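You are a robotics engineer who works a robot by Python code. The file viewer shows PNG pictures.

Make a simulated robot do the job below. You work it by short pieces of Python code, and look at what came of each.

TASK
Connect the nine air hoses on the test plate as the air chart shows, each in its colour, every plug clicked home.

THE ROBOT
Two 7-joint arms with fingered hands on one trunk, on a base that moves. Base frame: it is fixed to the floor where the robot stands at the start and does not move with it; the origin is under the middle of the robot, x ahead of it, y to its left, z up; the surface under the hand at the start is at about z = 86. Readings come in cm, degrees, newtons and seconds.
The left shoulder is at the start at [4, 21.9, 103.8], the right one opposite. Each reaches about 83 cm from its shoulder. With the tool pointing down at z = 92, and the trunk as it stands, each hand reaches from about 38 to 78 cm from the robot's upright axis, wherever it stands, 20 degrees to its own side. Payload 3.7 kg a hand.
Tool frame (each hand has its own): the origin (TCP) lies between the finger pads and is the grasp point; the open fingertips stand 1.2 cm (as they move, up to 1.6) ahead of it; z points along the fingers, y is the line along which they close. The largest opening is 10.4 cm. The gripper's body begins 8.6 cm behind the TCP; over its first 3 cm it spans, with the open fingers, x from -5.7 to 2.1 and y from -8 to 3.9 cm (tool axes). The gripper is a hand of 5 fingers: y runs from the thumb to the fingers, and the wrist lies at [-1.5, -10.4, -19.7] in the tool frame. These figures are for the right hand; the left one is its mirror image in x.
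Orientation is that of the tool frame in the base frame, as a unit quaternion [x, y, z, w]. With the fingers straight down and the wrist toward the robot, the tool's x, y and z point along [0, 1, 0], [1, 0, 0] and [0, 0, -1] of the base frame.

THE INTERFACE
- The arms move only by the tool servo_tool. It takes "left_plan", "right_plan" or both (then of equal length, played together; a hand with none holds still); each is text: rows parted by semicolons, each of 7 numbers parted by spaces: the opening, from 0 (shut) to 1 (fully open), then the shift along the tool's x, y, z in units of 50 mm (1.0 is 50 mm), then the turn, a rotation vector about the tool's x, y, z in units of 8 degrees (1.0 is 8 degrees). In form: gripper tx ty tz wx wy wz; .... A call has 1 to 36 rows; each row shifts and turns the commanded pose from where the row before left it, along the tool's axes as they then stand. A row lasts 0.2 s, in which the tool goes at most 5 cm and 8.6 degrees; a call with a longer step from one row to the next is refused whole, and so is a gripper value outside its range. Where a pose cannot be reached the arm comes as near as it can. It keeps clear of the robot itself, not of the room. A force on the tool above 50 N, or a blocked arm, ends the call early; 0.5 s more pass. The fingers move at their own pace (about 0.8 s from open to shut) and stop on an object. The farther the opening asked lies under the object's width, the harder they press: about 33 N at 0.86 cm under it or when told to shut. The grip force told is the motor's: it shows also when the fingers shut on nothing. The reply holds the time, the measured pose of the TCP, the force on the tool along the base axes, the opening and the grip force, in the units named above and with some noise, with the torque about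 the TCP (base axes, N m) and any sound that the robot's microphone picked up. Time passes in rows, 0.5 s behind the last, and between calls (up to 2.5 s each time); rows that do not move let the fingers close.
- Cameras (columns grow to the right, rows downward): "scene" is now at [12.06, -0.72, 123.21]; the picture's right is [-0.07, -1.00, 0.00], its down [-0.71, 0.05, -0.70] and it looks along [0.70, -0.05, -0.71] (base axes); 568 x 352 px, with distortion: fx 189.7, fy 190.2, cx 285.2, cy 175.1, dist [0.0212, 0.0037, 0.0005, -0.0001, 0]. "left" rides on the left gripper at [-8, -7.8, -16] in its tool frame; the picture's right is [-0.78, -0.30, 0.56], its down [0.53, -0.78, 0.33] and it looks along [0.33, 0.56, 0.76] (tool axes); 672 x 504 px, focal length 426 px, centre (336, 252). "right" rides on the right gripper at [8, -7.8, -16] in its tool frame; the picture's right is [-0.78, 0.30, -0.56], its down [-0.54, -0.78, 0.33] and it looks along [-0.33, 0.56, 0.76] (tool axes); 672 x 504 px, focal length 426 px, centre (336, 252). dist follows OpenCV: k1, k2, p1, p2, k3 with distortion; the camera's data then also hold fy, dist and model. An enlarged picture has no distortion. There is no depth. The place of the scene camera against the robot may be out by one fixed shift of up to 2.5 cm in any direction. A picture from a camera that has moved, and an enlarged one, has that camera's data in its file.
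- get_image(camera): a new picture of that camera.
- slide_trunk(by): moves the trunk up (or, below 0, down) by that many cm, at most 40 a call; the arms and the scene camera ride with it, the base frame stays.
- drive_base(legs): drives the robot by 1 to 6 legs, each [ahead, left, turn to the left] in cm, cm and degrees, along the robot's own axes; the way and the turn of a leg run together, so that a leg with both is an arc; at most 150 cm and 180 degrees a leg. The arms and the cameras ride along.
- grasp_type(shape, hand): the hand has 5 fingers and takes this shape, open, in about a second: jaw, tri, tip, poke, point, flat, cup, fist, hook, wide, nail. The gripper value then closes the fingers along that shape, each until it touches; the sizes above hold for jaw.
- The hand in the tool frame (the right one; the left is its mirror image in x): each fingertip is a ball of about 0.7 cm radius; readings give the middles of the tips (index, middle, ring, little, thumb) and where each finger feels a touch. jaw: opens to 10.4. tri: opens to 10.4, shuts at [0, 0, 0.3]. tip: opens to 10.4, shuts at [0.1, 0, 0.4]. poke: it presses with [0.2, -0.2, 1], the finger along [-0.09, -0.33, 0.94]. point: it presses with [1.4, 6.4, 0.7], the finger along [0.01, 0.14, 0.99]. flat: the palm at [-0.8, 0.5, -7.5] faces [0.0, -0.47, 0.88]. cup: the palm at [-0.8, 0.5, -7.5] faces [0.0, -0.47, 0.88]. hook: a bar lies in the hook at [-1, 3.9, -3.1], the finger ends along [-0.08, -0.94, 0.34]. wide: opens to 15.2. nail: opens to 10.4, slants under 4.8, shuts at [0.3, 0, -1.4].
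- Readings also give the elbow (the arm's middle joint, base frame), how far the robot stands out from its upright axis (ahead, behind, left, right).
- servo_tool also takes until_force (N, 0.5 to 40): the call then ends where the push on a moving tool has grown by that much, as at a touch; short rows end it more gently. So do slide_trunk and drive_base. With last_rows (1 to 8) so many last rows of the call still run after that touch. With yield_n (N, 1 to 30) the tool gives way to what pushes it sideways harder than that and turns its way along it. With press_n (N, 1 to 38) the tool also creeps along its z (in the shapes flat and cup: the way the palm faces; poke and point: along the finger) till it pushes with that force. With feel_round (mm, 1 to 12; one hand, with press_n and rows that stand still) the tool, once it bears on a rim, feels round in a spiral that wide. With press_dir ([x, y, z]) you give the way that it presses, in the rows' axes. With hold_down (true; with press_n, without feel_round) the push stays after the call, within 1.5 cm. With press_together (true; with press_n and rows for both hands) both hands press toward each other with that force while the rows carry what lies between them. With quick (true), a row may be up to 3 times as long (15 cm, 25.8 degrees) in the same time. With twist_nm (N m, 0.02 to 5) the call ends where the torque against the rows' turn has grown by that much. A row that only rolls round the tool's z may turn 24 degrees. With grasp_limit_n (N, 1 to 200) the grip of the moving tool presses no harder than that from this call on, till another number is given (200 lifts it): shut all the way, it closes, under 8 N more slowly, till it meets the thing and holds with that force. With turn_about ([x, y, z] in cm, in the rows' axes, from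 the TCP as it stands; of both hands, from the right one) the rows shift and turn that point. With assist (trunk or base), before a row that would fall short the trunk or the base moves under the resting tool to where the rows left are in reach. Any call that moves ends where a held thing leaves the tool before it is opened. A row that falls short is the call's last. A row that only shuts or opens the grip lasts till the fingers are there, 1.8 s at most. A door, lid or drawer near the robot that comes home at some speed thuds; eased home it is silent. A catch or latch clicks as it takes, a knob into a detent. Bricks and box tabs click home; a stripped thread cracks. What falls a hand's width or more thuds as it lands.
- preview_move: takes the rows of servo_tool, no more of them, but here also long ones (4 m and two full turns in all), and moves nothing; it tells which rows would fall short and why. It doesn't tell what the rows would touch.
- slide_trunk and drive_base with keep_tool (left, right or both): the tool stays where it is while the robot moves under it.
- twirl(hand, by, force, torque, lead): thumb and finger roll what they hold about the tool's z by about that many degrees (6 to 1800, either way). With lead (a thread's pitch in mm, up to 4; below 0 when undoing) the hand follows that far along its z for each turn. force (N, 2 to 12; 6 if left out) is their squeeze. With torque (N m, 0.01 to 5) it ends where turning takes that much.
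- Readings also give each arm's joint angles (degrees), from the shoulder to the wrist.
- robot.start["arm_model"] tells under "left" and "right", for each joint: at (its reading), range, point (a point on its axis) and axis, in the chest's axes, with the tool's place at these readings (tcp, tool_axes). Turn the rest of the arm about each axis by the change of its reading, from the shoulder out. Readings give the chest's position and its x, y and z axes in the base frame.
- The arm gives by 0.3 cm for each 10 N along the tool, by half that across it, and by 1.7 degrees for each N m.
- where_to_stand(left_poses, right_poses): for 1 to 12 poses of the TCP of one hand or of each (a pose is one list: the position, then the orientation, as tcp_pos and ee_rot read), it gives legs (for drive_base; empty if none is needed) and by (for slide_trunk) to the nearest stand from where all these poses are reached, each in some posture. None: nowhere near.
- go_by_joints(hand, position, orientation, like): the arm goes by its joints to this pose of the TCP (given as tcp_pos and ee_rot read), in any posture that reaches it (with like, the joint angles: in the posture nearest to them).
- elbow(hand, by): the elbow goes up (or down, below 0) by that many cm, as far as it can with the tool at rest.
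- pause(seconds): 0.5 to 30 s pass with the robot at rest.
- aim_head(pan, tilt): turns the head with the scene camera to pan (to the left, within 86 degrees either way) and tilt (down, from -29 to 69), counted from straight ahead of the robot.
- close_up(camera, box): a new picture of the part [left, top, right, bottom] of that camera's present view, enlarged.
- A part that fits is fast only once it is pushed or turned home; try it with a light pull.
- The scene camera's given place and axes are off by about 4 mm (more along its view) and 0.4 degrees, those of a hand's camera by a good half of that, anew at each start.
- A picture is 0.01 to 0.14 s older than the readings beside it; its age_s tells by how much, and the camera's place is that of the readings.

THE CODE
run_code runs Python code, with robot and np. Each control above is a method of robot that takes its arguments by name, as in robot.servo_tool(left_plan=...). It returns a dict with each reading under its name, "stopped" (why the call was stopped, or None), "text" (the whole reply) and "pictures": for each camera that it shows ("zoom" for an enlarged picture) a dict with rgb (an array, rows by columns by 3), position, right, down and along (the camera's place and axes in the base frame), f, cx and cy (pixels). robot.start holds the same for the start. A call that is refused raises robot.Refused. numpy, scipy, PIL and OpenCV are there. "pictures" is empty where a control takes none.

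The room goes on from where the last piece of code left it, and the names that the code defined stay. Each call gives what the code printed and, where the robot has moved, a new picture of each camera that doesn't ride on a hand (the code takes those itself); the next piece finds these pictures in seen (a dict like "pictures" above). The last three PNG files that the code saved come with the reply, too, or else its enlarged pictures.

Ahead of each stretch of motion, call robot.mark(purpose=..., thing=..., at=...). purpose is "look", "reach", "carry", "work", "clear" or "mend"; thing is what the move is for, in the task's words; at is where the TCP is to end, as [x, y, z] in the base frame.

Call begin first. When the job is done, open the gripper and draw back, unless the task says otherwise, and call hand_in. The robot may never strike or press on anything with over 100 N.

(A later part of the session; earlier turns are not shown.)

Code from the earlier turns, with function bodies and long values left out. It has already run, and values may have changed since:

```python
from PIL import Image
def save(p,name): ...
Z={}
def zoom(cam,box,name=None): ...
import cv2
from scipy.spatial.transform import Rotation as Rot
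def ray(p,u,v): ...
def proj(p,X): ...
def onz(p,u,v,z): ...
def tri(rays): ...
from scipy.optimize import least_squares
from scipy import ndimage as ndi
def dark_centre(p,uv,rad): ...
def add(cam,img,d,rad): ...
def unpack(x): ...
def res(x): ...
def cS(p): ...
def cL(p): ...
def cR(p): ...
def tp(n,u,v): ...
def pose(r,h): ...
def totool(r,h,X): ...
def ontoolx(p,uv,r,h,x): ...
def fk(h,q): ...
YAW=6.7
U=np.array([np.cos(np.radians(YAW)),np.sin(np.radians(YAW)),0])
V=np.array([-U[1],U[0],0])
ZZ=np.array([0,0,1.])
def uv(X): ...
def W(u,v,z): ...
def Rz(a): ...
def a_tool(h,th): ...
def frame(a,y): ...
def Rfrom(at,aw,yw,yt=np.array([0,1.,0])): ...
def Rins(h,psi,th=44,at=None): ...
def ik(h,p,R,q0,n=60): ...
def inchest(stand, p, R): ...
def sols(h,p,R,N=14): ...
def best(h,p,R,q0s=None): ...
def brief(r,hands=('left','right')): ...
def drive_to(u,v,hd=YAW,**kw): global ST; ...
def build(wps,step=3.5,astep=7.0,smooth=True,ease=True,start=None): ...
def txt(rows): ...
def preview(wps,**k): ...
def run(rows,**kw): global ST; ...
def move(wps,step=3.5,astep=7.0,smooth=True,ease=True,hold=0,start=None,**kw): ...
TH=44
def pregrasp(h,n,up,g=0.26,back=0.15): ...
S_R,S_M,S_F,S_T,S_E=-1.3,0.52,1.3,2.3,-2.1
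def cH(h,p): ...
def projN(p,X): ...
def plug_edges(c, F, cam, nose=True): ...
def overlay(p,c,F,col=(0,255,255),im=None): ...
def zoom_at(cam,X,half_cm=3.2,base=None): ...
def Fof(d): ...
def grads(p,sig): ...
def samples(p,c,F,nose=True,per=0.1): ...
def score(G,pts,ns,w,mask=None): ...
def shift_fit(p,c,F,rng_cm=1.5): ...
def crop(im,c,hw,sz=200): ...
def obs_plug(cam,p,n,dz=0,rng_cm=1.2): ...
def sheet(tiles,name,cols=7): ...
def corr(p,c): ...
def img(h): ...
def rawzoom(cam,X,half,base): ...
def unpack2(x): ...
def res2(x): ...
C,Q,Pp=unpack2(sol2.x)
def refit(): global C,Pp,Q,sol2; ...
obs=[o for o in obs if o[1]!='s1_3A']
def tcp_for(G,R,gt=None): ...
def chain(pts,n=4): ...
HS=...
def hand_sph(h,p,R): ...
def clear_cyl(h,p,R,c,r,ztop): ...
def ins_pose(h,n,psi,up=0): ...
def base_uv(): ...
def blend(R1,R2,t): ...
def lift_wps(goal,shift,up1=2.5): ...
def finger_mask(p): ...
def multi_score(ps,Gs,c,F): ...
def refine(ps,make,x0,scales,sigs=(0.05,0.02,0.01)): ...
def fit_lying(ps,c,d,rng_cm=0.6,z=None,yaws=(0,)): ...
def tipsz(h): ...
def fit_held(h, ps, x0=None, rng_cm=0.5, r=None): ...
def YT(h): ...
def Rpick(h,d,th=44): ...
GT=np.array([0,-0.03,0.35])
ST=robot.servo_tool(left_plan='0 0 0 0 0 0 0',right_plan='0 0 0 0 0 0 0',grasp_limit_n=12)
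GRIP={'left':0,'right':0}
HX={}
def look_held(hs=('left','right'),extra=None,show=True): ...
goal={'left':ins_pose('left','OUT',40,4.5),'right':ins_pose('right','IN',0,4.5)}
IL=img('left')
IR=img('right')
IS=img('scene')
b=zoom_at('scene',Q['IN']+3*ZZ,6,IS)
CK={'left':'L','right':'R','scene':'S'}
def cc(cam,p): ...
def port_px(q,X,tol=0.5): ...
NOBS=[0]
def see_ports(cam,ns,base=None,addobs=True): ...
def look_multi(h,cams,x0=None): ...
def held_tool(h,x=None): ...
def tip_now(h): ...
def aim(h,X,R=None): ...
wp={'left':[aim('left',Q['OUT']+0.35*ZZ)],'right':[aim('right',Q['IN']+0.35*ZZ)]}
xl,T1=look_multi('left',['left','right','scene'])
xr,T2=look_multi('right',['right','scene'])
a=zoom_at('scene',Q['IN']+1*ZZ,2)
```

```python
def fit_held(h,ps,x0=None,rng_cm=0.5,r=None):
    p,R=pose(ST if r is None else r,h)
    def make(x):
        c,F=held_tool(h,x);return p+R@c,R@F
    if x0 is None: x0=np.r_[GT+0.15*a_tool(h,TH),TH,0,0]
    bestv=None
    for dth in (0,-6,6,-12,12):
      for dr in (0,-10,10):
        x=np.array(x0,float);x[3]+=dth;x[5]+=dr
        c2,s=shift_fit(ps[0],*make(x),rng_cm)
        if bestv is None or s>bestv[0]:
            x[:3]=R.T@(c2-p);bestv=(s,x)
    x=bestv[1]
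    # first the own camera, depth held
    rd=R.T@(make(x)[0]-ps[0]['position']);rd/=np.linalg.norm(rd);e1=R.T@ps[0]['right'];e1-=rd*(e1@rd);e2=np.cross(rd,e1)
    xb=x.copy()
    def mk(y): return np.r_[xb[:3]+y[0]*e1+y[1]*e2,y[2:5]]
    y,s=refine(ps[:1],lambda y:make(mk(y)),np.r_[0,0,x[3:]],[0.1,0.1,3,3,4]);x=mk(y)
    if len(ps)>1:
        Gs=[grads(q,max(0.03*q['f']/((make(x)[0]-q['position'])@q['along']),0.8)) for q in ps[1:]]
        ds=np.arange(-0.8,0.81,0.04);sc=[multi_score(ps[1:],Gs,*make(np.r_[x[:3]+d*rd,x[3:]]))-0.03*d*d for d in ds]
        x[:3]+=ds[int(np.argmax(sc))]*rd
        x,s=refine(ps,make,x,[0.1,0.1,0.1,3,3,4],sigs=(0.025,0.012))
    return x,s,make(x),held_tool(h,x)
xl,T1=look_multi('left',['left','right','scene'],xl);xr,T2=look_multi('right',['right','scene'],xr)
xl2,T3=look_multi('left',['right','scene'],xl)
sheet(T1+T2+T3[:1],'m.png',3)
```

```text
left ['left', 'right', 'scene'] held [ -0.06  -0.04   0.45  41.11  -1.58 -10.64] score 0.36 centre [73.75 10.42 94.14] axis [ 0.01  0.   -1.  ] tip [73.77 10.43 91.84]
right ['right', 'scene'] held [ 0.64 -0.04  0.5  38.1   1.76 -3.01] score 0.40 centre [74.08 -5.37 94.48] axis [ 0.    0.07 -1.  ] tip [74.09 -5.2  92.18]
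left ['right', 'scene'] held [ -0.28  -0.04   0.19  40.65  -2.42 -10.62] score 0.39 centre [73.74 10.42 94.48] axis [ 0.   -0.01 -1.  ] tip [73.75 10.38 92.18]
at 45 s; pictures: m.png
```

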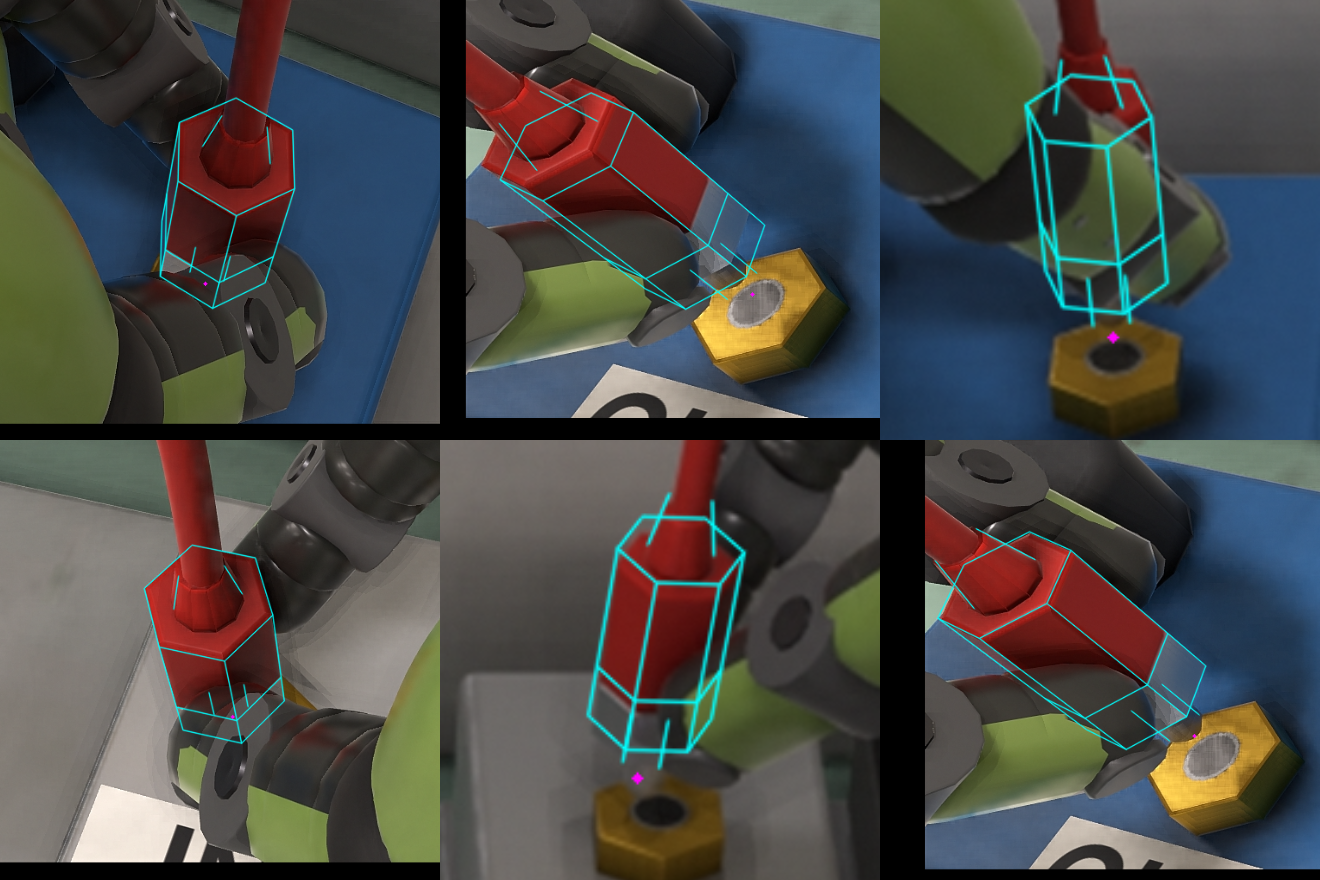

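```python
HX['left']=xl2;HX['right']=np.array([0.62,-0.02,0.55,38.1,1.7,-3.0])
tg=Q['IN']-0.03*V
wp={'right':[aim('right',tg+0.3*ZZ),aim('right',tg-1.3*ZZ)]}
robot.mark(purpose='work',thing='red plug into VALVE IN',at=wp['right'][-1][0].round(1).tolist())
move(wp,step=0.35,astep=3,ease=False,until_force=7)
print(uv(tip_now('right')[0]),tipsz('right')[0])
xr,T2=look_multi('right',['right','scene'])
a=zoom_at('scene',Q['IN']+1*ZZ,2)
sheet(T2+[cv2.resize(np.asarray(a['rgb'])[:,108:459],(440,440))],'m.png',3)
```

```text
t 46.6 stopped: stopped in row 5 (right hand): the held thing left the tool; the commanded pose is now the measured one | base [4.05, 2.99, 6.7] chest z 117.62
  right uvz [74.05 -6.2  93.63] F [-0.1, 1.0, -0.1] T [0.02, 0.02, 0.05] w 0.01 gf 0.0 q [72, 25, -70, 54, 86, -43, 33]
  >> left_touch: [[0.01, 0.57, 0.46], -, -, -, [-0.03, -1.04, 0.41]]
  >> right joints allow a turn about the tool's z of: [60.0, -40.0]
  >> stopped in row 5 (right hand): the held thing left the tool; the commanded pose is now the measured one
   err right [-0.09  0.17  0.91] deg 0.5
[74.01 -5.38 91.28] [[ 0.06  0.47  0.49]
 [ 0.01 -0.68  0.41]]
right ['right', 'scene'] held [ 0.64 -0.05  1.1  41.77  3.   -1.49] score 0.17 centre [73.99 -5.02 93.16] axis [ 0.01 -0.06 -1.  ] tip [74.02 -5.17 90.86]
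at 49 s; pictures: scene, m.png
```

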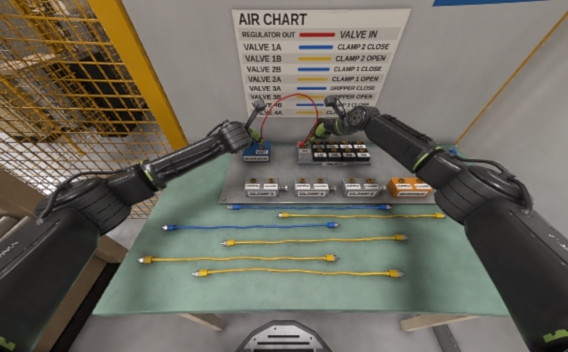

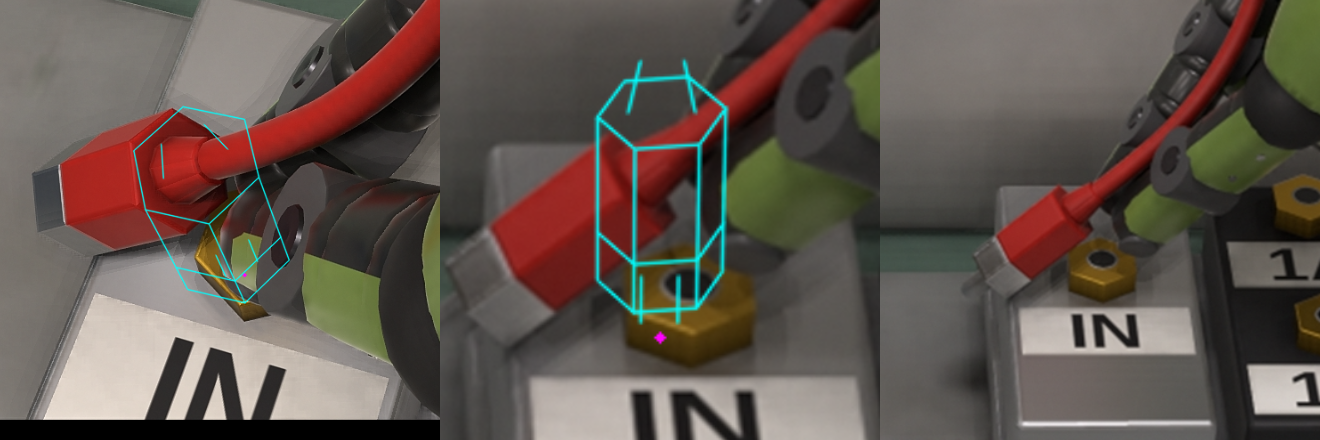

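```python
xl2,T3=look_multi('left',['right','scene'],HX['left'])
HX['left']=xl2
tg=Q['OUT']
wp={'left':[aim('left',tg+0.3*ZZ),aim('left',tg-1.3*ZZ)]}
robot.mark(purpose='work',thing='red plug into REGULATOR OUT',at=wp['left'][-1][0].round(1).tolist())
move(wp,step=0.3,astep=3,ease=False,until_force=7)
print(uv(tip_now('left')[0]),tipsz('left')[0])
xl,T2=look_multi('left',['right','scene','left'])
sheet(T3[:1]+T2,'m.png',2)
```

```text
left ['right', 'scene'] held [-0.03  0.07  0.5  44.47  0.99 -0.82] score 0.21 centre [73.83 10.51 94.13] axis [ 0.    0.08 -1.  ] tip [73.84 10.69 91.84]
t 51.1 stopped: None | base [4.06, 2.99, 6.7] chest z 117.68
  left uvz [73.46 10.71 93.62] F [1.3, 0.4, 5.3] T [-0.01, 0.0, 0.0] w 0.68 gf 12.5 q [66, 26, -72, 80, 22, -58, 118]
  >> left_touch: [[-0.08, 0.61, 0.43], -, -, -, [-0.21, -0.91, 0.42]]
  >> left joints allow a turn about the tool's z of: [130.0, -90.0]
   err left [0.1  0.06 0.61] deg 0.4
[73.77 10.48 90.98] [[-0.11  1.05  0.6 ]
 [-0.1  -1.34  0.36]]
left ['right', 'scene', 'left'] held [ -0.22   0.05   0.31  44.06   1.34 -17.92] score 0.30 centre [73.74 10.46 93.56] axis [ 0.01  0.01 -1.  ] tip [73.76 10.48 91.26]
at 54 s; pictures: scene, m.png
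```

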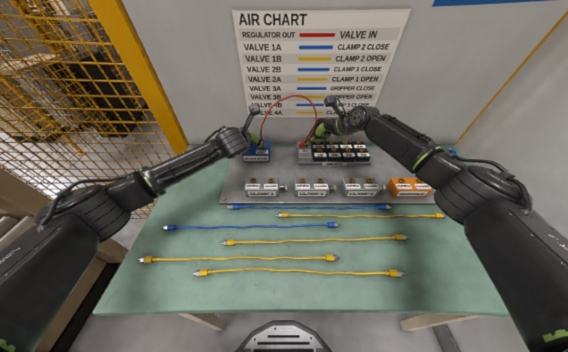

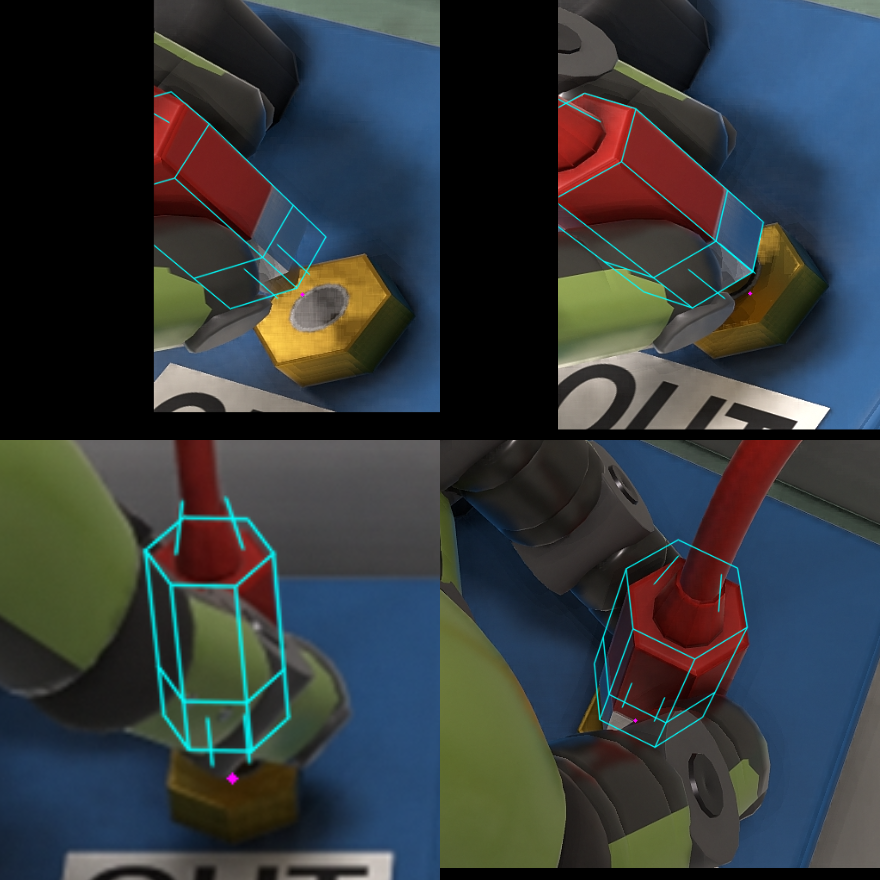

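```python
print(ST['text'])
def press(h,n,rows=5,**kw):
    global ST
    p,R=pose(ST,h);d=R.T@(-ZZ)
    ST=robot.servo_tool(**{h+'_plan':'; '.join(['%.3f 0 0 0 0 0 0'%GRIP[h]]*rows)},press_n=n,press_dir=[round(float(v),3) for v in d],**kw)
    brief(ST,[h]);print('   moved',uv(pose(ST,h)[0]-p))
press('left',12,5,grasp_limit_n=15)
print(tipsz('left')[0])
xl,T2=look_multi('left',['right','scene'],xl)
z=zoom_at('left',pose(ST,'left')[0],2.8)
sheet(T2+[cv2.resize(np.asarray(z['rgb'])[:,84:588],(440,440))],'m.png',3)
```

```text
time_s: 51.1
left_tcp_pos: [71.71, 19.21, 93.62]
left_ee_rot: [0.337, 0.862, -0.143, 0.351]
left_force: [1.3, 0.4, 5.3]
left_ft_torque: [-0.01, 0.0, 0.0]
left_grip_width: 0.68
left_gripper_force: 12.5
left_shape: tip
left_fingertips: [[-0.11, 1.05, 0.6], [0.85, -0.25, -5.78], [2.61, -0.56, -6.44], [3.64, -0.46, -6.93], [-0.1, -1.34, 0.36]]
left_touch: [[-0.08, 0.61, 0.43], -, -, -, [-0.21, -0.91, 0.42]]
left_joint angles: [65.5, 25.8, -71.5, 79.8, 22.2, -58.0, 118.4]
left_elbow: [31.08, 40.64, 105.78]
right_tcp_pos: [74.26, 2.52, 93.66]
right_ee_rot: [0.633, 0.702, 0.203, -0.255]
right_force: [0.5, -0.2, 0.0]
right_ft_torque: [-0.01, -0.01, 0.0]
right_grip_width: 0.01
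right_gripper_force: 11.6
right_shape: tip
right_fingertips: [[0.21, 0.33, 0.36], [-0.86, -0.26, -5.8], [-2.55, -0.42, -6.5], [-3.68, -0.6, -7.03], [-0.34, -0.5, 0.35]]
right_joint angles: [72.3, 24.5, -69.6, 53.5, 85.6, -42.9, 32.7]
right_elbow: [40.02, -26.22, 109.38]
left joints allow a turn about the tool's z of: [130.0, -90.0]
trunk travel left (down, up): [-41.4, 5.8]
robot x, y, heading: [4.06, 2.99, 6.7]
stands out: [74.3, 33.3, 41.6, 40.8]
chest position: [4.31, 3.29, 117.68]
chest axes: [[0.9933, 0.1151, -0.0029], [-0.1151, 0.9933, 0.0001], [0.0029, 0.0002, 1.0]]
head pan, tilt: [0.0, 45.9]
t 57.5 stopped: None | base [4.05, 2.99, 6.7] chest z 117.66
  left uvz [73.5  10.64 93.39] F [-0.8, 1.0, 10.7] T [-0.03, 0.01, -0.02] w 0.67 gf 15.2 q [65, 26, -71, 79, 22, -57, 119]
  >> left_touch: [[-0.22, 0.55, 0.4], -, -, -, [-0.12, -0.95, 0.41]]
  >> left joints allow a turn about the tool's z of: [130.0, -90.0]
   moved [ 0.04 -0.08 -0.23]
[[-0.22  0.97  0.39]
 [-0.03 -1.37  0.28]]
left ['right', 'scene'] held [ -0.27  -0.27   0.16  44.77   4.97 -14.03] score 0.39 centre [73.49 10.23 93.47] axis [ 0.04  0.06 -1.  ] tip [73.59 10.36 91.17]
at 57 s; pictures: scene, m.png
```

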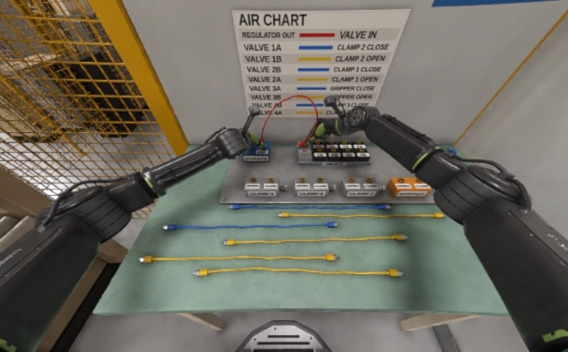

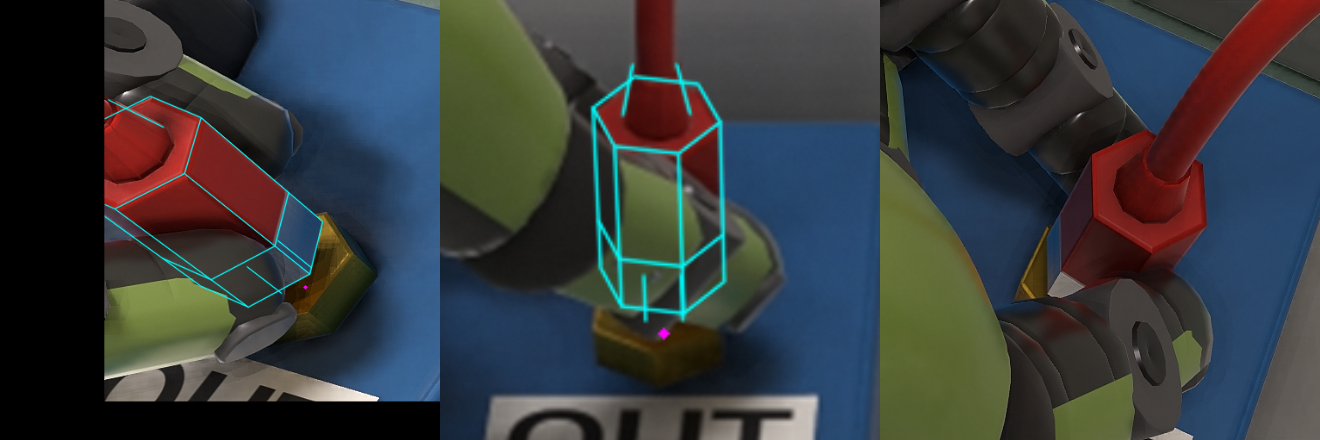

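```python
def press(h,n,rows=5,shift=None,**kw):
    global ST
    p,R=pose(ST,h);d=R.T@(-ZZ)
    s=np.zeros(3) if shift is None else R.T@shift/5
    rw=[[GRIP[h],*(s/2),0,0,0]]*2+[[GRIP[h],0,0,0,0,0,0]]*(rows-2)
    ST=robot.servo_tool(**{h+'_plan':txt(rw)},press_n=n,press_dir=[round(float(v),3) for v in d],**kw)
    brief(ST,[h]);print('   moved',uv(pose(ST,h)[0]-p))
press('left',18,6,shift=W(0.12,0.16,0),grasp_limit_n=20)
print(tipsz('left')[0])
xl,T2=look_multi('left',['right','scene'],xl)
z=zoom_at('left',pose(ST,'left')[0],2.8)
sheet(T2+[cv2.resize(np.asarray(z['rgb'])[:,84:588],(440,440))],'m.png',3)
```

```text
t 58.9 stopped: None | base [4.05, 2.99, 6.7] chest z 117.62
  left uvz [73.64 10.79 92.78] F [0.1, 0.3, 16.3] T [-0.07, -0.03, -0.03] w 0.69 gf 19.4 q [64, 26, -71, 79, 21, -56, 119]
  >> left_touch: [[-0.11, 0.55, 0.38], -, -, -, [-0.26, -1.01, 0.3]]
  >> left joints allow a turn about the tool's z of: [120.0, -90.0]
  >> heard: snap
   moved [ 0.14  0.15 -0.61]
[[-0.05  0.73  0.41]
 [-0.12 -1.41  0.28]]
left ['right', 'scene'] held [ -0.28  -0.13   0.23  44.6   -0.53 -15.98] score 0.38 centre [73.78 10.43 92.81] axis [-0.01 -0.02 -1.  ] tip [73.77 10.38 90.52]
at 59 s; pictures: scene, m.png
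```

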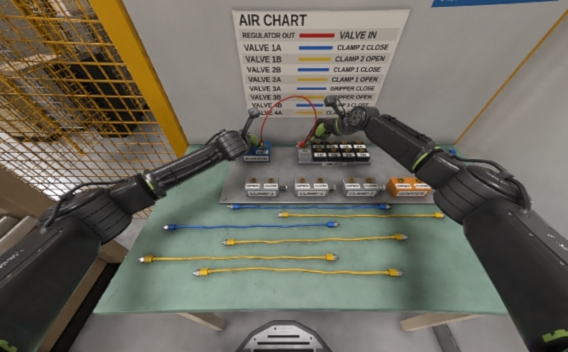

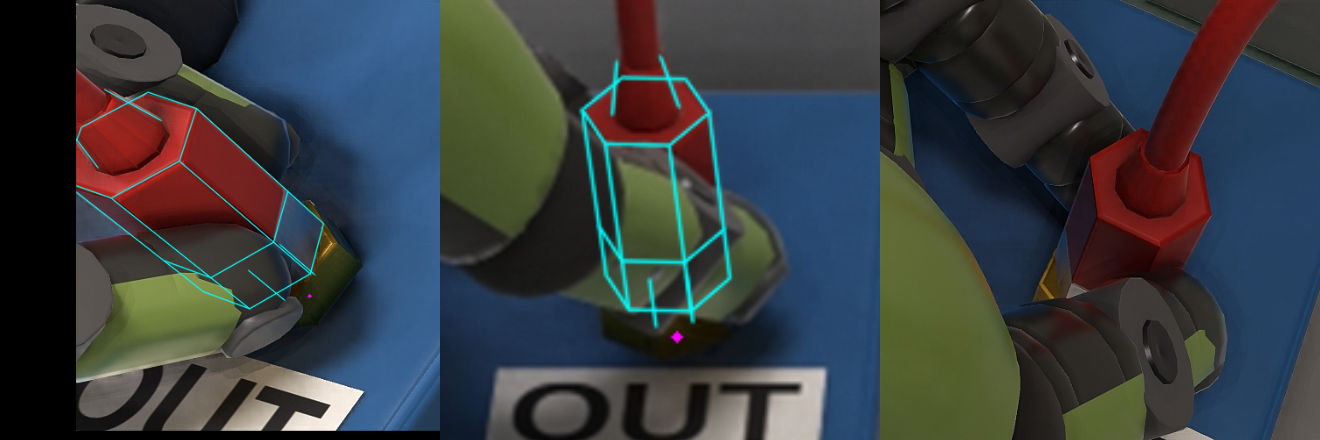

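```python
def rel(h,d,g=None,n=1):
    R=pose(ST,h)[1];return [[GRIP[h] if g is None else g,*(R.T@np.array(d,float)/5/n),0,0,0]]*n
robot.mark(purpose='work',thing='light pull on the red plug in REGULATOR OUT',at=(pose(ST,'left')[0]+0.3*ZZ).round(1).tolist())
run({'left':rel('left',0.6*ZZ,n=2)+rel('left',0*ZZ,n=2)})
xl,T2=look_multi('left',['right','scene'],xl)
IL=img('left');IR=img('right')
Image.fromarray(np.hstack([IL['rgb'],IR['rgb']])).save('m.png')
a=zoom_at('scene',W(74,0,99),12);save(a,'m2.png')
```

```text
t 60.0 stopped: None | base [4.06, 2.99, 6.7] chest z 117.69
  left uvz [73.69 10.71 92.78] F [0.1, -0.2, 10.5] T [-0.04, 0.01, -0.02] w 0.67 gf 20.0 q [64, 26, -71, 79, 21, -56, 118]
  >> left_touch: [[-0.11, 0.46, 0.43], -, -, -, [-0.15, -0.89, 0.28]]
  >> left joints allow a turn about the tool's z of: [120.0, -90.0]
left ['right', 'scene'] held [ -0.28  -0.27  -0.06  44.84   0.18 -19.06] score 0.37 centre [73.59 10.41 93.02] axis [-0.   -0.01 -1.  ] tip [73.58 10.39 90.72]
at 66 s; pictures: scene, m.png, m2.png
```

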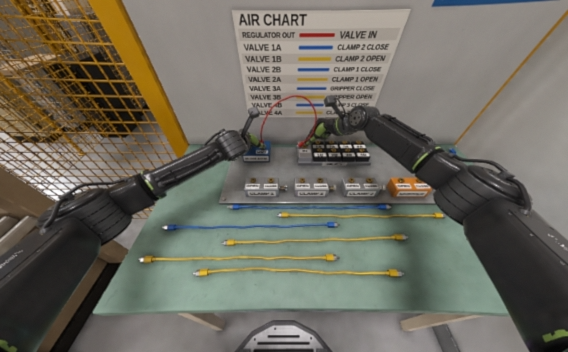

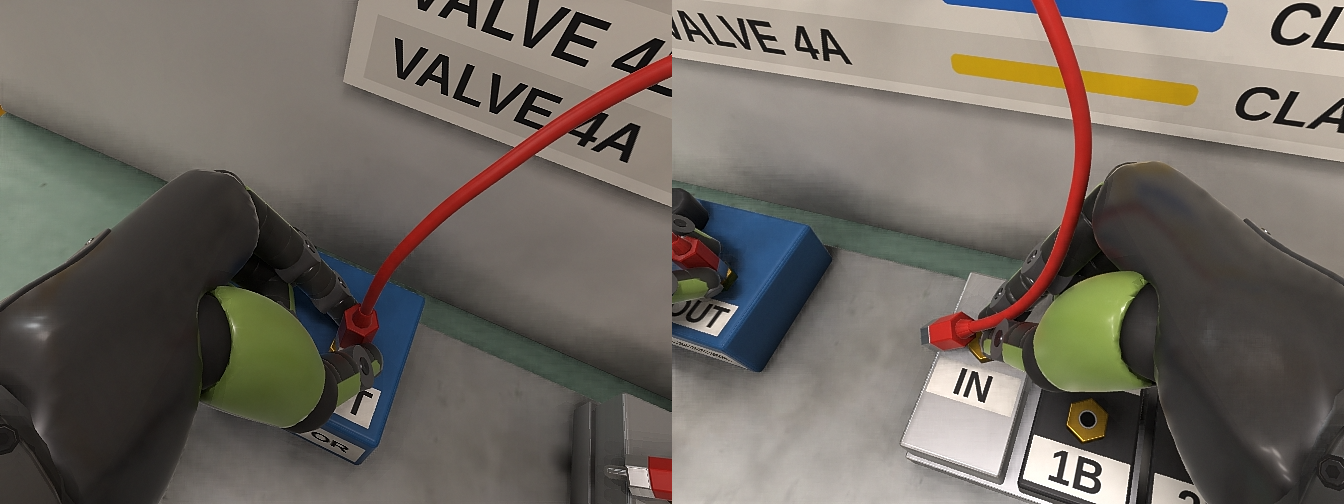

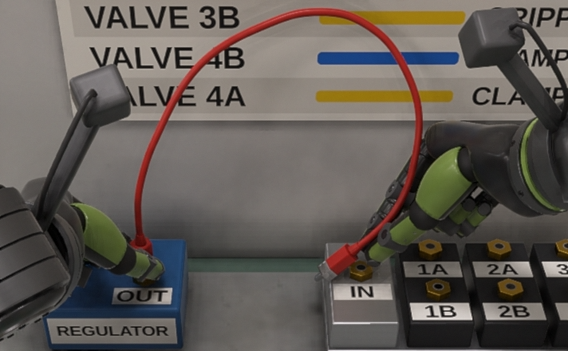

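```python
run({'left':rel('left',1.45*ZZ,n=3)+rel('left',0*ZZ,n=2)})
xl,T2=look_multi('left',['right','scene'],xl)
def fit_free(ps,c,a,f,rng_cm=0.6):
    F0=frame(a,f);bestv=None
    def make(x): return np.array(x[:3]),F0@Rot.from_euler('yzx',x[3:],degrees=True).as_matrix()
    for r1 in (-10,0,10):
      for r2 in (-10,0,10):
        for ro in (-20,0,20):
            x=np.r_[c,r1,r2,ro];c2,s=shift_fit(ps[0],*make(x),rng_cm)
            if bestv is None or s>bestv[0]: bestv=(s,np.r_[c2,r1,r2,ro])
    x=bestv[1];rd=x[:3]-ps[0]['position'];rd/=np.linalg.norm(rd)
    if len(ps)>1:
        Gs=[grads(q,max(0.04*q['f']/((x[:3]-q['position'])@q['along']),0.8)) for q in ps[1:]]
        ds=np.arange(-1.2,1.21,0.04);sc=[multi_score(ps[1:],Gs,*make(np.r_[x[:3]+d*rd,x[3:]])) for d in ds]
        x[:3]+=ds[int(np.argmax(sc))]*rd
    x,s=refine(ps,make,x,[0.1,0.1,0.1,4,4,5])
    c,F=make(x);T=[crop(overlay(q,c,F),projN(q,c+0.4*F[:,0]),3.2*q['f']/((c-q['position'])@q['along']),440) for q in ps]
    print('free plug',uv(c),'axis',uv(F[:,0]),'flat',uv(F[:,1]),'score %.2f'%s)
    return c,F,T
c0,e=tri([ray(cH('right',IR),948-672,331),ray(a,338,262)]);print(uv(c0),e)
ps=[zoom_at('right',c0,3),zoom_at('scene',c0,3.2),zoom_at('left',c0,3)]
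c,F,T=fit_free(ps,c0,W(0,0.8,-0.6),U)
sheet(T,'m.png',3)
p,R=pose(ST,'right');print('in tool',R.T@(c-p),R.T@F[:,0],R.T@F[:,1])
```

```text
t 69.1 stopped: None | base [4.06, 2.99, 6.7] chest z 117.71
  left uvz [73.66 10.59 93.07] F [0.3, -2.0, -7.1] T [-0.08, 0.05, 0.02] w 0.65 gf 20.2 q [65, 26, -70, 80, 22, -58, 118]
  >> left_touch: [[-0.05, 0.55, 0.36], -, -, -, [0.18, -0.86, 0.31]]
  >> left joints allow a turn about the tool's z of: [130.0, -90.0]
left ['right', 'scene'] held [ -0.35  -0.55  -0.07  38.25   0.27 -10.57] score 0.31 centre [73.37 10.09 93.38] axis [ 0.06 -0.09 -0.99] tip [73.51  9.88 91.09]
[73.73 -3.7  92.48] [0.06743656654331341, 0.0674365665433185]
free plug [73.71 -3.67 92.46] axis [-0.06  0.72 -0.69] flat [0.99 0.1  0.03] score 0.43
in tool [ 1.34 -0.43  2.72] [ 0.14 -0.03  0.99] [0.12 0.99 0.01]
at 76 s; pictures: scene, m.png
```

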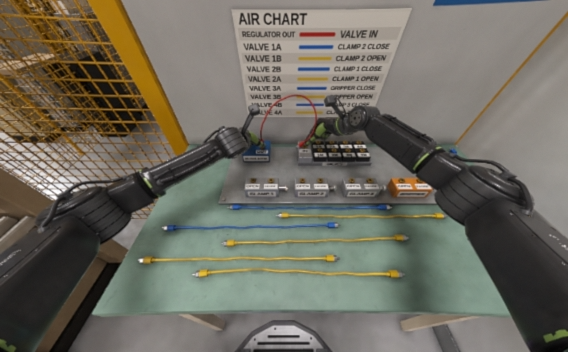

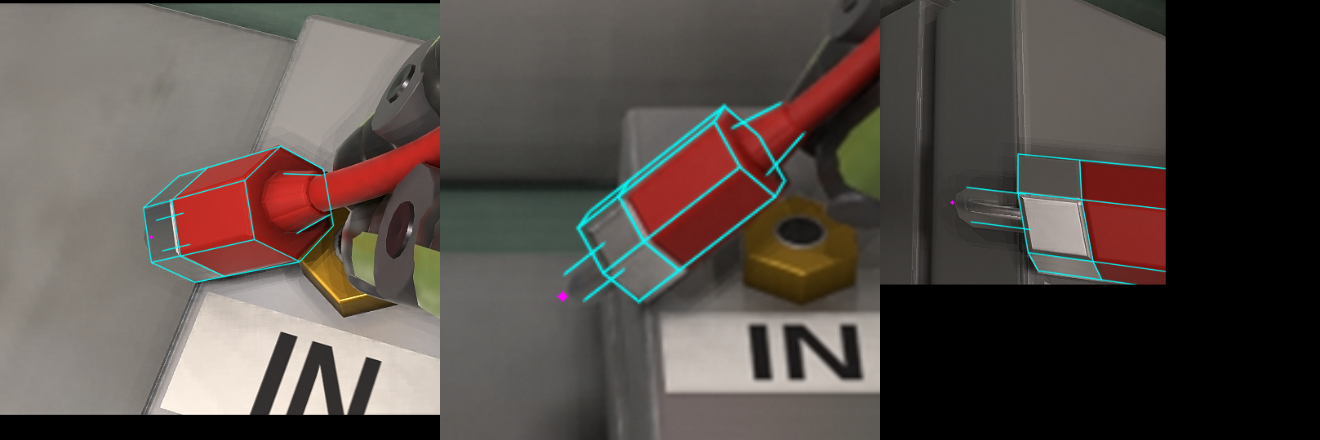

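```python
p,R=pose(ST,'left')
robot.mark(purpose='clear',thing='red plug in REGULATOR OUT',at=(p-R[:,2]*8).round(1).tolist())
rows=rel('left',-0.7*ZZ,g=0.27)+rel('left',0*ZZ,g=0.27)
GRIP['left']=0.27
rows+=build({'left':[(p-R[:,2]*3+ZZ*0.7,None,0.27),(p-R[:,2]*7+W(-3,0,1),None,0.27)]},step=2.5)['left']
run({'left':rows})
IL=img('left');IR=img('right');IS=img('scene')
a=zoom_at('scene',W(74,-6,100),10,IS)
Image.fromarray(np.hstack([IL['rgb'],IR['rgb']])).save('m.png');save(a,'m2.png')
def redmask(p):
    im=np.asarray(p['rgb']).astype(float);return (im[...,0]>60)&(im[...,0]>2.2*im[...,1])&(im[...,0]>2.2*im[...,2])
qR=cH('right',IR);dtS=ndi.distance_transform_edt(redmask(a))
m=redmask(IR);p,R=pose(ST,'right')
for row in range(10,320,25):
    cols=np.nonzero(m[row,280:])[0]+280
    if len(cols)==0: continue
    o,d=ray(qR,cols.mean(),row);ts=np.arange(5,25,0.05);X=o+ts[:,None]*d;px=projN(a,X)
    ok=(px[:,0]>0)&(px[:,0]<567)&(px[:,1]>0)&(px[:,1]<350);v=np.zeros(len(ts));v[ok]=dtS[px[ok,1].astype(int),px[ok,0].astype(int)]
    i=np.nonzero(v>0)[0]
    if len(i): 
        Xm=X[i[v[i]>=v[i].max()-0.5]].mean(0);print(row,len(cols),uv(Xm),R.T@(Xm-p))
```

```text
t 78.0 stopped: None | base [4.05, 2.99, 6.7] chest z 117.58
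  left uvz [67.38 14.71 98.71] F [-0.6, 0.1, -0.1] T [0.0, 0.03, 0.0] w 2.98 gf 0.0 q [66, 38, -67, 101, 27, -69, 119]
  >> left joints allow a turn about the tool's z of: [360.0, -110.0]
10 20 [ 78.3   -7.29 105.59] [  6.55   3.83 -10.24]
35 20 [ 78.09  -7.61 105.08] [  5.98   3.64 -10.03]
60 18 [ 77.82  -7.93 104.57] [ 5.41  3.38 -9.82]
85 18 [ 77.69  -8.21 103.94] [ 4.8   3.27 -9.48]
110 17 [ 77.34  -8.46 103.4 ] [ 4.26  2.94 -9.21]
135 16 [ 77.1   -8.63 102.73] [ 3.71  2.72 -8.77]
160 15 [ 76.74  -8.72 102.09] [ 3.24  2.39 -8.31]
185 14 [ 76.36  -8.73 101.39] [ 2.8   2.03 -7.75]
210 13 [ 75.82  -8.69 100.78] [ 2.44  1.52 -7.24]
235 14 [75.43 -8.56 99.92] [ 2.01  1.16 -6.47]
260 14 [74.9  -8.39 99.12] [ 1.64  0.66 -5.72]
285 16 [74.26 -8.04 98.35] [ 1.42  0.04 -4.88]
310 21 [ 72.07  -7.81 100.51] [ 2.89 -2.22 -6.38]
at 80 s; pictures: scene, m.png, m2.png
```

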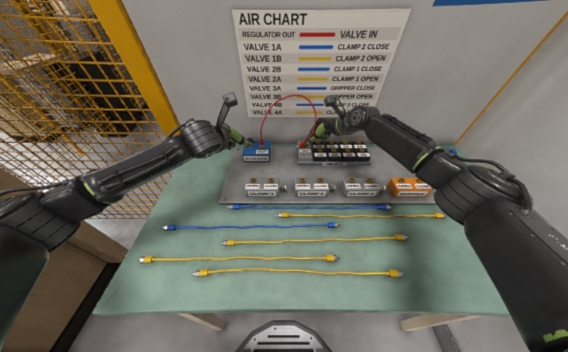

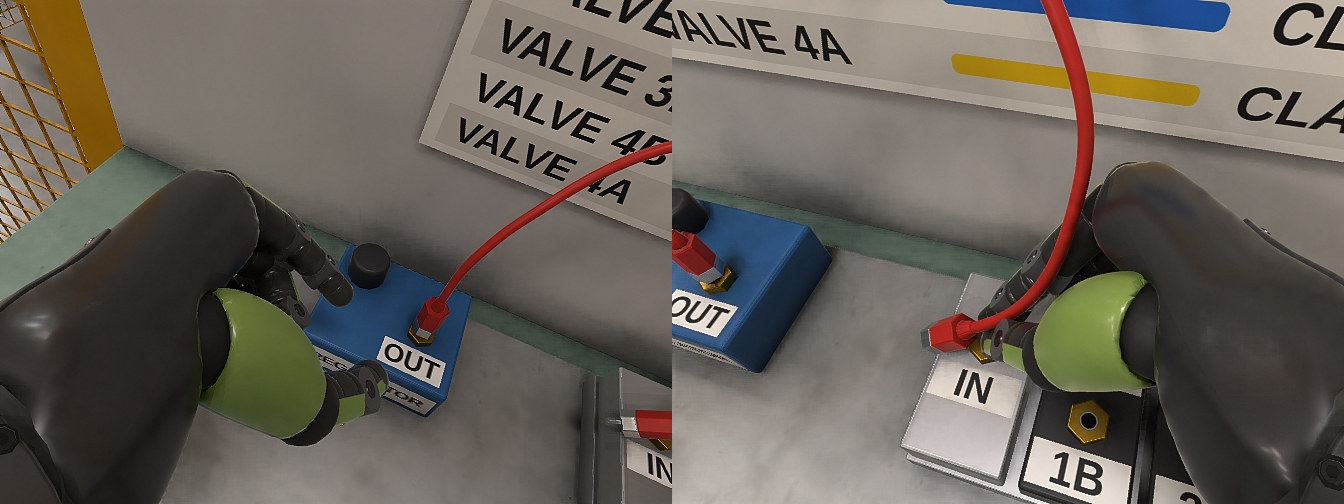

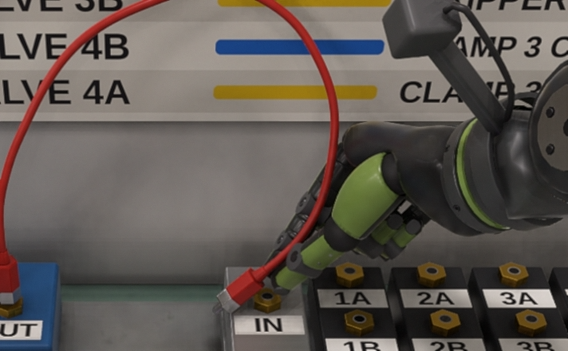

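```python
from scipy.interpolate import BSpline
def cmask(p,col):
    im=np.asarray(p['rgb']).astype(float)+1;r,g,b=im[...,0],im[...,1],im[...,2]
    if col=='r': return (r>50)&(r>1.9*g)&(r>1.9*b)
    if col=='y': return (r>70)&(g>0.62*r)&(g<0.92*r)&(b<0.45*r)
    return (b>50)&(b>1.9*r)&(b>1.35*g)
def trace(ps,col,e1,a1,e2,a2,init=None,L=41.8,lean=0):
    K=11;kn=np.r_[[0]*3,np.linspace(0,1,K-2),[1]*3];t=np.linspace(0,1,70);B=BSpline.design_matrix(t,kn,3).toarray()
    DT=[ndi.distance_transform_edt(~cmask(p,col))-ndi.distance_transform_edt(cmask(p,col))*0 for p in ps]
    def cps(x): return np.vstack([e1,e1-a1*1.7,x.reshape(-1,3),e2-a2*1.7,e2])
    if init is None:
        s=np.linspace(0,1,K-2)[1:-1];ch=np.linalg.norm(e2-e1);hh=np.sqrt(max(L*L-ch*ch,1))/2.45
        init=e1+(e2-e1)*((1-np.cos(np.pi*s))/2)[:,None]+np.outer(np.sin(np.pi*s),ZZ*hh+lean*U)
    def f(x,sc):
        Cp=cps(x);X=B@Cp;r=[]
        for p,D in zip(ps,DT):
            z=(X-p['position'])@p['along'];px=projN(p,X)
            ok=(z>2)&(px[:,0]>0)&(px[:,0]<D.shape[1]-1)&(px[:,1]>0)&(px[:,1]<D.shape[0]-1)
            d=ndi.map_coordinates(D,[px[:,1],px[:,0]],order=1,mode='nearest')*np.abs(z)/p['f']
            r.append(ok*np.tanh(d/sc)*sc*2)
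        seg=np.linalg.norm(np.diff(X,axis=0),axis=1)
        r.append((seg-L/69)*4);r.append(np.diff(X,2,axis=0).ravel()*6)
        return np.concatenate(r)
    x=np.array(init).ravel()
    for sc in (6,1.5,0.6): x=least_squares(f,x,args=(sc,),diff_step=1e-3,max_nfev=25).x
    return B@cps(x),x
sa=zoom_at('scene',W(76,2,102),13,IS);qL=cH('left',IL)
ps=[sa,qL,qR]
RED,_=trace(ps,'r',Q['OUT']+3.4*ZZ,-ZZ,c+S_E*F[:,0],F[:,0],lean=4)
print(np.array([uv(x) for x in RED[::6]]))
def draw_pts(p,X,col=(0,255,255),im=None):
    im=np.ascontiguousarray(p['rgb']).copy() if im is None else im
    for q in projN(p,X):
        if np.all(np.abs(q)<3000): cv2.circle(im,tuple(q.round().astype(int)),1,col,-1)
    return im
z=zoom_at('left',Q['OUT']+1.3*ZZ,2.5,IL)
Image.fromarray(np.hstack([cv2.resize(draw_pts(sa,RED),(815,504)),z['rgb']])).save('m.png')
FP=(c,F)
def hands_clear(pl,Rl,pr,Rr):
    A,ra=hand_sph('left',pl,Rl);Bq,rb=hand_sph('right',pr,Rr)
    return (np.linalg.norm(A[:,None]-Bq[None],axis=2)-ra[:,None]-rb[None]).min()
def hose_clear(h,p,R,X):
    A,ra=hand_sph(h,p,R);return (np.linalg.norm(A[:,None]-X[None],axis=2)-ra[:,None]-0.26).min()
pr,Rr=pose(ST,'right')
for th in (60,66,72,78):
  for roll in (-15,0,15):
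    y=Rot.from_rotvec(F[:,0]*np.radians(roll)).as_matrix()@F[:,1]
    R=Rfrom(a_tool('left',th),F[:,0],y,YT('left'));p=tcp_for(c-0.1*F[:,0],R)
    A,ra=hand_sph('left',p,R)
    print(th,roll,'hands %.1f'%hands_clear(p,R,pr,Rr),'hose %.1f %.1f'%(hose_clear('left',p,R,RED[:-5]),hose_clear('left',p-3*R[:,2],R,RED[:-5])),'tips',uv(A[0]),uv(A[16]),[(round(m),q.round().astype(int).tolist()) for m,q in best('left',*inchest((4.38,2.5,YAW,117.6),p,R),[ST['left_joint angles']])[:1]])
```

```text
[[ 73.65  10.41  95.07]
 [ 74.02  10.14  98.65]
 [ 74.9    9.12 102.03]
 [ 76.02   7.26 104.95]
 [ 77.16   4.67 107.22]
 [ 78.11   1.45 108.6 ]
 [ 78.59  -2.1  108.74]
 [ 78.39  -5.42 107.43]
 [ 77.52  -7.72 104.87]
 [ 76.25  -8.61 101.63]
 [ 74.98  -8.08  98.3 ]
 [ 74.04  -6.38  95.23]]
60 -15 hands -0.6 hose 3.6 3.3 tips [75.06 -3.31 92.8 ] [72.59 -4.12 92.26] [(20, [76, -3, -84, 53, 24, -64, 92])]
60 0 hands -3.5 hose 3.7 3.0 tips [75.14 -3.56 92.54] [72.51 -3.91 92.49] [(20, [79, -3, -82, 44, 45, -57, 69])]
60 15 hands -3.2 hose 2.5 0.8 tips [75.13 -3.82 92.27] [72.51 -3.69 92.72] []
66 -15 hands -0.3 hose 3.8 3.6 tips [75.06 -3.32 92.81] [72.59 -4.12 92.26] [(24, [74, 1, -82, 58, 22, -60, 96])]
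66 0 hands -2.3 hose 3.8 2.6 tips [75.14 -3.57 92.54] [72.51 -3.91 92.49] [(24, [78, 1, -81, 49, 45, -53, 72])]
66 15 hands -1.3 hose 2.0 0.3 tips [75.13 -3.83 92.27] [72.51 -3.69 92.72] [(14, [82, -9, -76, 21, 73, -52, 35])]
72 -15 hands 0.6 hose 3.9 3.9 tips [75.06 -3.33 92.81] [72.58 -4.11 92.26] [(28, [72, 5, -81, 62, 19, -55, 100])]
72 0 hands -0.5 hose 3.7 2.1 tips [75.14 -3.58 92.54] [72.51 -3.9  92.49] [(27, [76, 4, -80, 53, 46, -48, 75])]
72 15 hands 0.7 hose 1.5 -0.2 tips [75.12 -3.84 92.27] [72.51 -3.68 92.72] [(19, [80, -4, -75, 28, 76, -50, 38])]
78 -15 hands 0.6 hose 4.0 3.9 tips [75.06 -3.34 92.81] [72.58 -4.11 92.26] [(30, [70, 7, -80, 65, 16, -50, 104])]
78 0 hands 0.7 hose 3.2 1.6 tips [75.14 -3.59 92.55] [72.51 -3.9  92.49] [(30, [75, 7, -80, 55, 47, -43, 77])]
78 15 hands 0.8 hose 1.0 -0.7 tips [75.12 -3.85 92.28] [72.51 -3.67 92.72] [(22, [78, -1, -75, 31, 80, -47, 38])]
at 83 s; pictures: m.png
```

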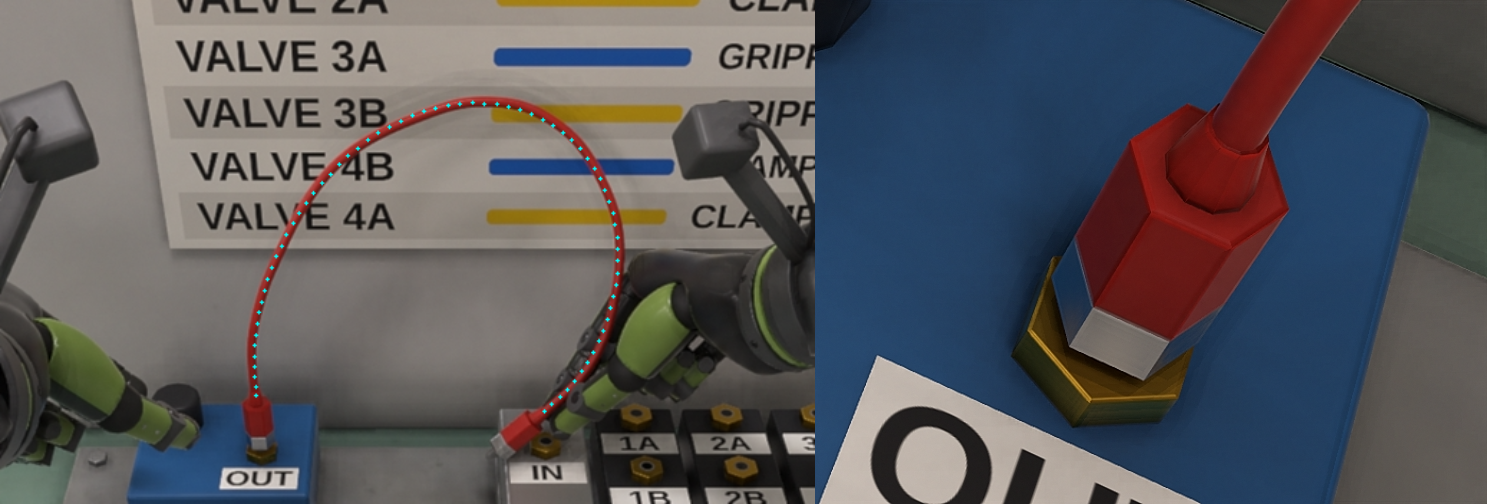

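```python
HS[-5]=(8.6,-8.8,-17.4,3.1)
im=np.ascontiguousarray(sa['rgb']).copy();im=cv2.resize(im,None,fx=2,fy=2)
for h in ('left','right'):
    A,ra=hand_sph(h,*pose(ST,h))
    for X,r_ in zip(A,ra):
        q=projN(sa,X)*2;cv2.circle(im,tuple(q.round().astype(int)),int(2*r_*sa['f']/((X-sa['position'])@sa['along'])),(0,255,255),1)
Image.fromarray(im).save('m.png')
def cam_gap(pl,Rl,pr,Rr):
    A,ra=hand_sph('left',pl,Rl);Bq,rb=hand_sph('right',pr,Rr);D=np.linalg.norm(A[:,None]-Bq[None],axis=2)-ra[:,None]-rb[None]
    far=(np.linalg.norm(A-pl,axis=1)>5)[:,None]&(np.linalg.norm(Bq-pr,axis=1)>5)[None];return D[far].min()
piv=np.array([0.8,0,0.6])
for lean in (0,8,12):
  Rr2=Rot.from_rotvec(U*np.radians(lean)).as_matrix()@Rr;pr2=pr+Rr@piv-Rr2@piv
  A,ra=hand_sph('right',pr2,Rr2);print('lean',lean,uv(Rr2[:,2]),'lowest',(A[:,2]-ra).min())
  for th in (62,66):
   for roll in (-15,-8):
    y=Rot.from_rotvec(F[:,0]*np.radians(roll)).as_matrix()@F[:,1]
    R=Rfrom(a_tool('left',th),F[:,0],y,YT('left'));p=tcp_for(c-0.1*F[:,0],R)
    print('  ',th,roll,'gap %.1f %.1f'%(cam_gap(p,R,pr2,Rr2),cam_gap(p-3*R[:,2],R,pr2,Rr2)))
```

```text
lean 0 [-0.03  0.61 -0.79] lowest 92.52528837513682
   62 -15 gap -0.6 -1.1
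   62 -8 gap -2.1 -2.3
   66 -15 gap -0.4 -0.4
   66 -8 gap -1.6 -1.3
lean 8 [-0.03  0.72 -0.7 ] lowest 92.42904499060015
   62 -15 gap -0.9 -0.6
   62 -8 gap -1.5 -0.8
   66 -15 gap -0.0 0.6
   66 -8 gap -0.4 0.5
lean 12 [-0.03  0.76 -0.64] lowest 92.18109331706569
   62 -15 gap -0.6 0.1
   62 -8 gap -0.8 0.2
   66 -15 gap 0.5 1.5
   66 -8 gap 0.4 1.7
at 83 s; pictures: m.png
```

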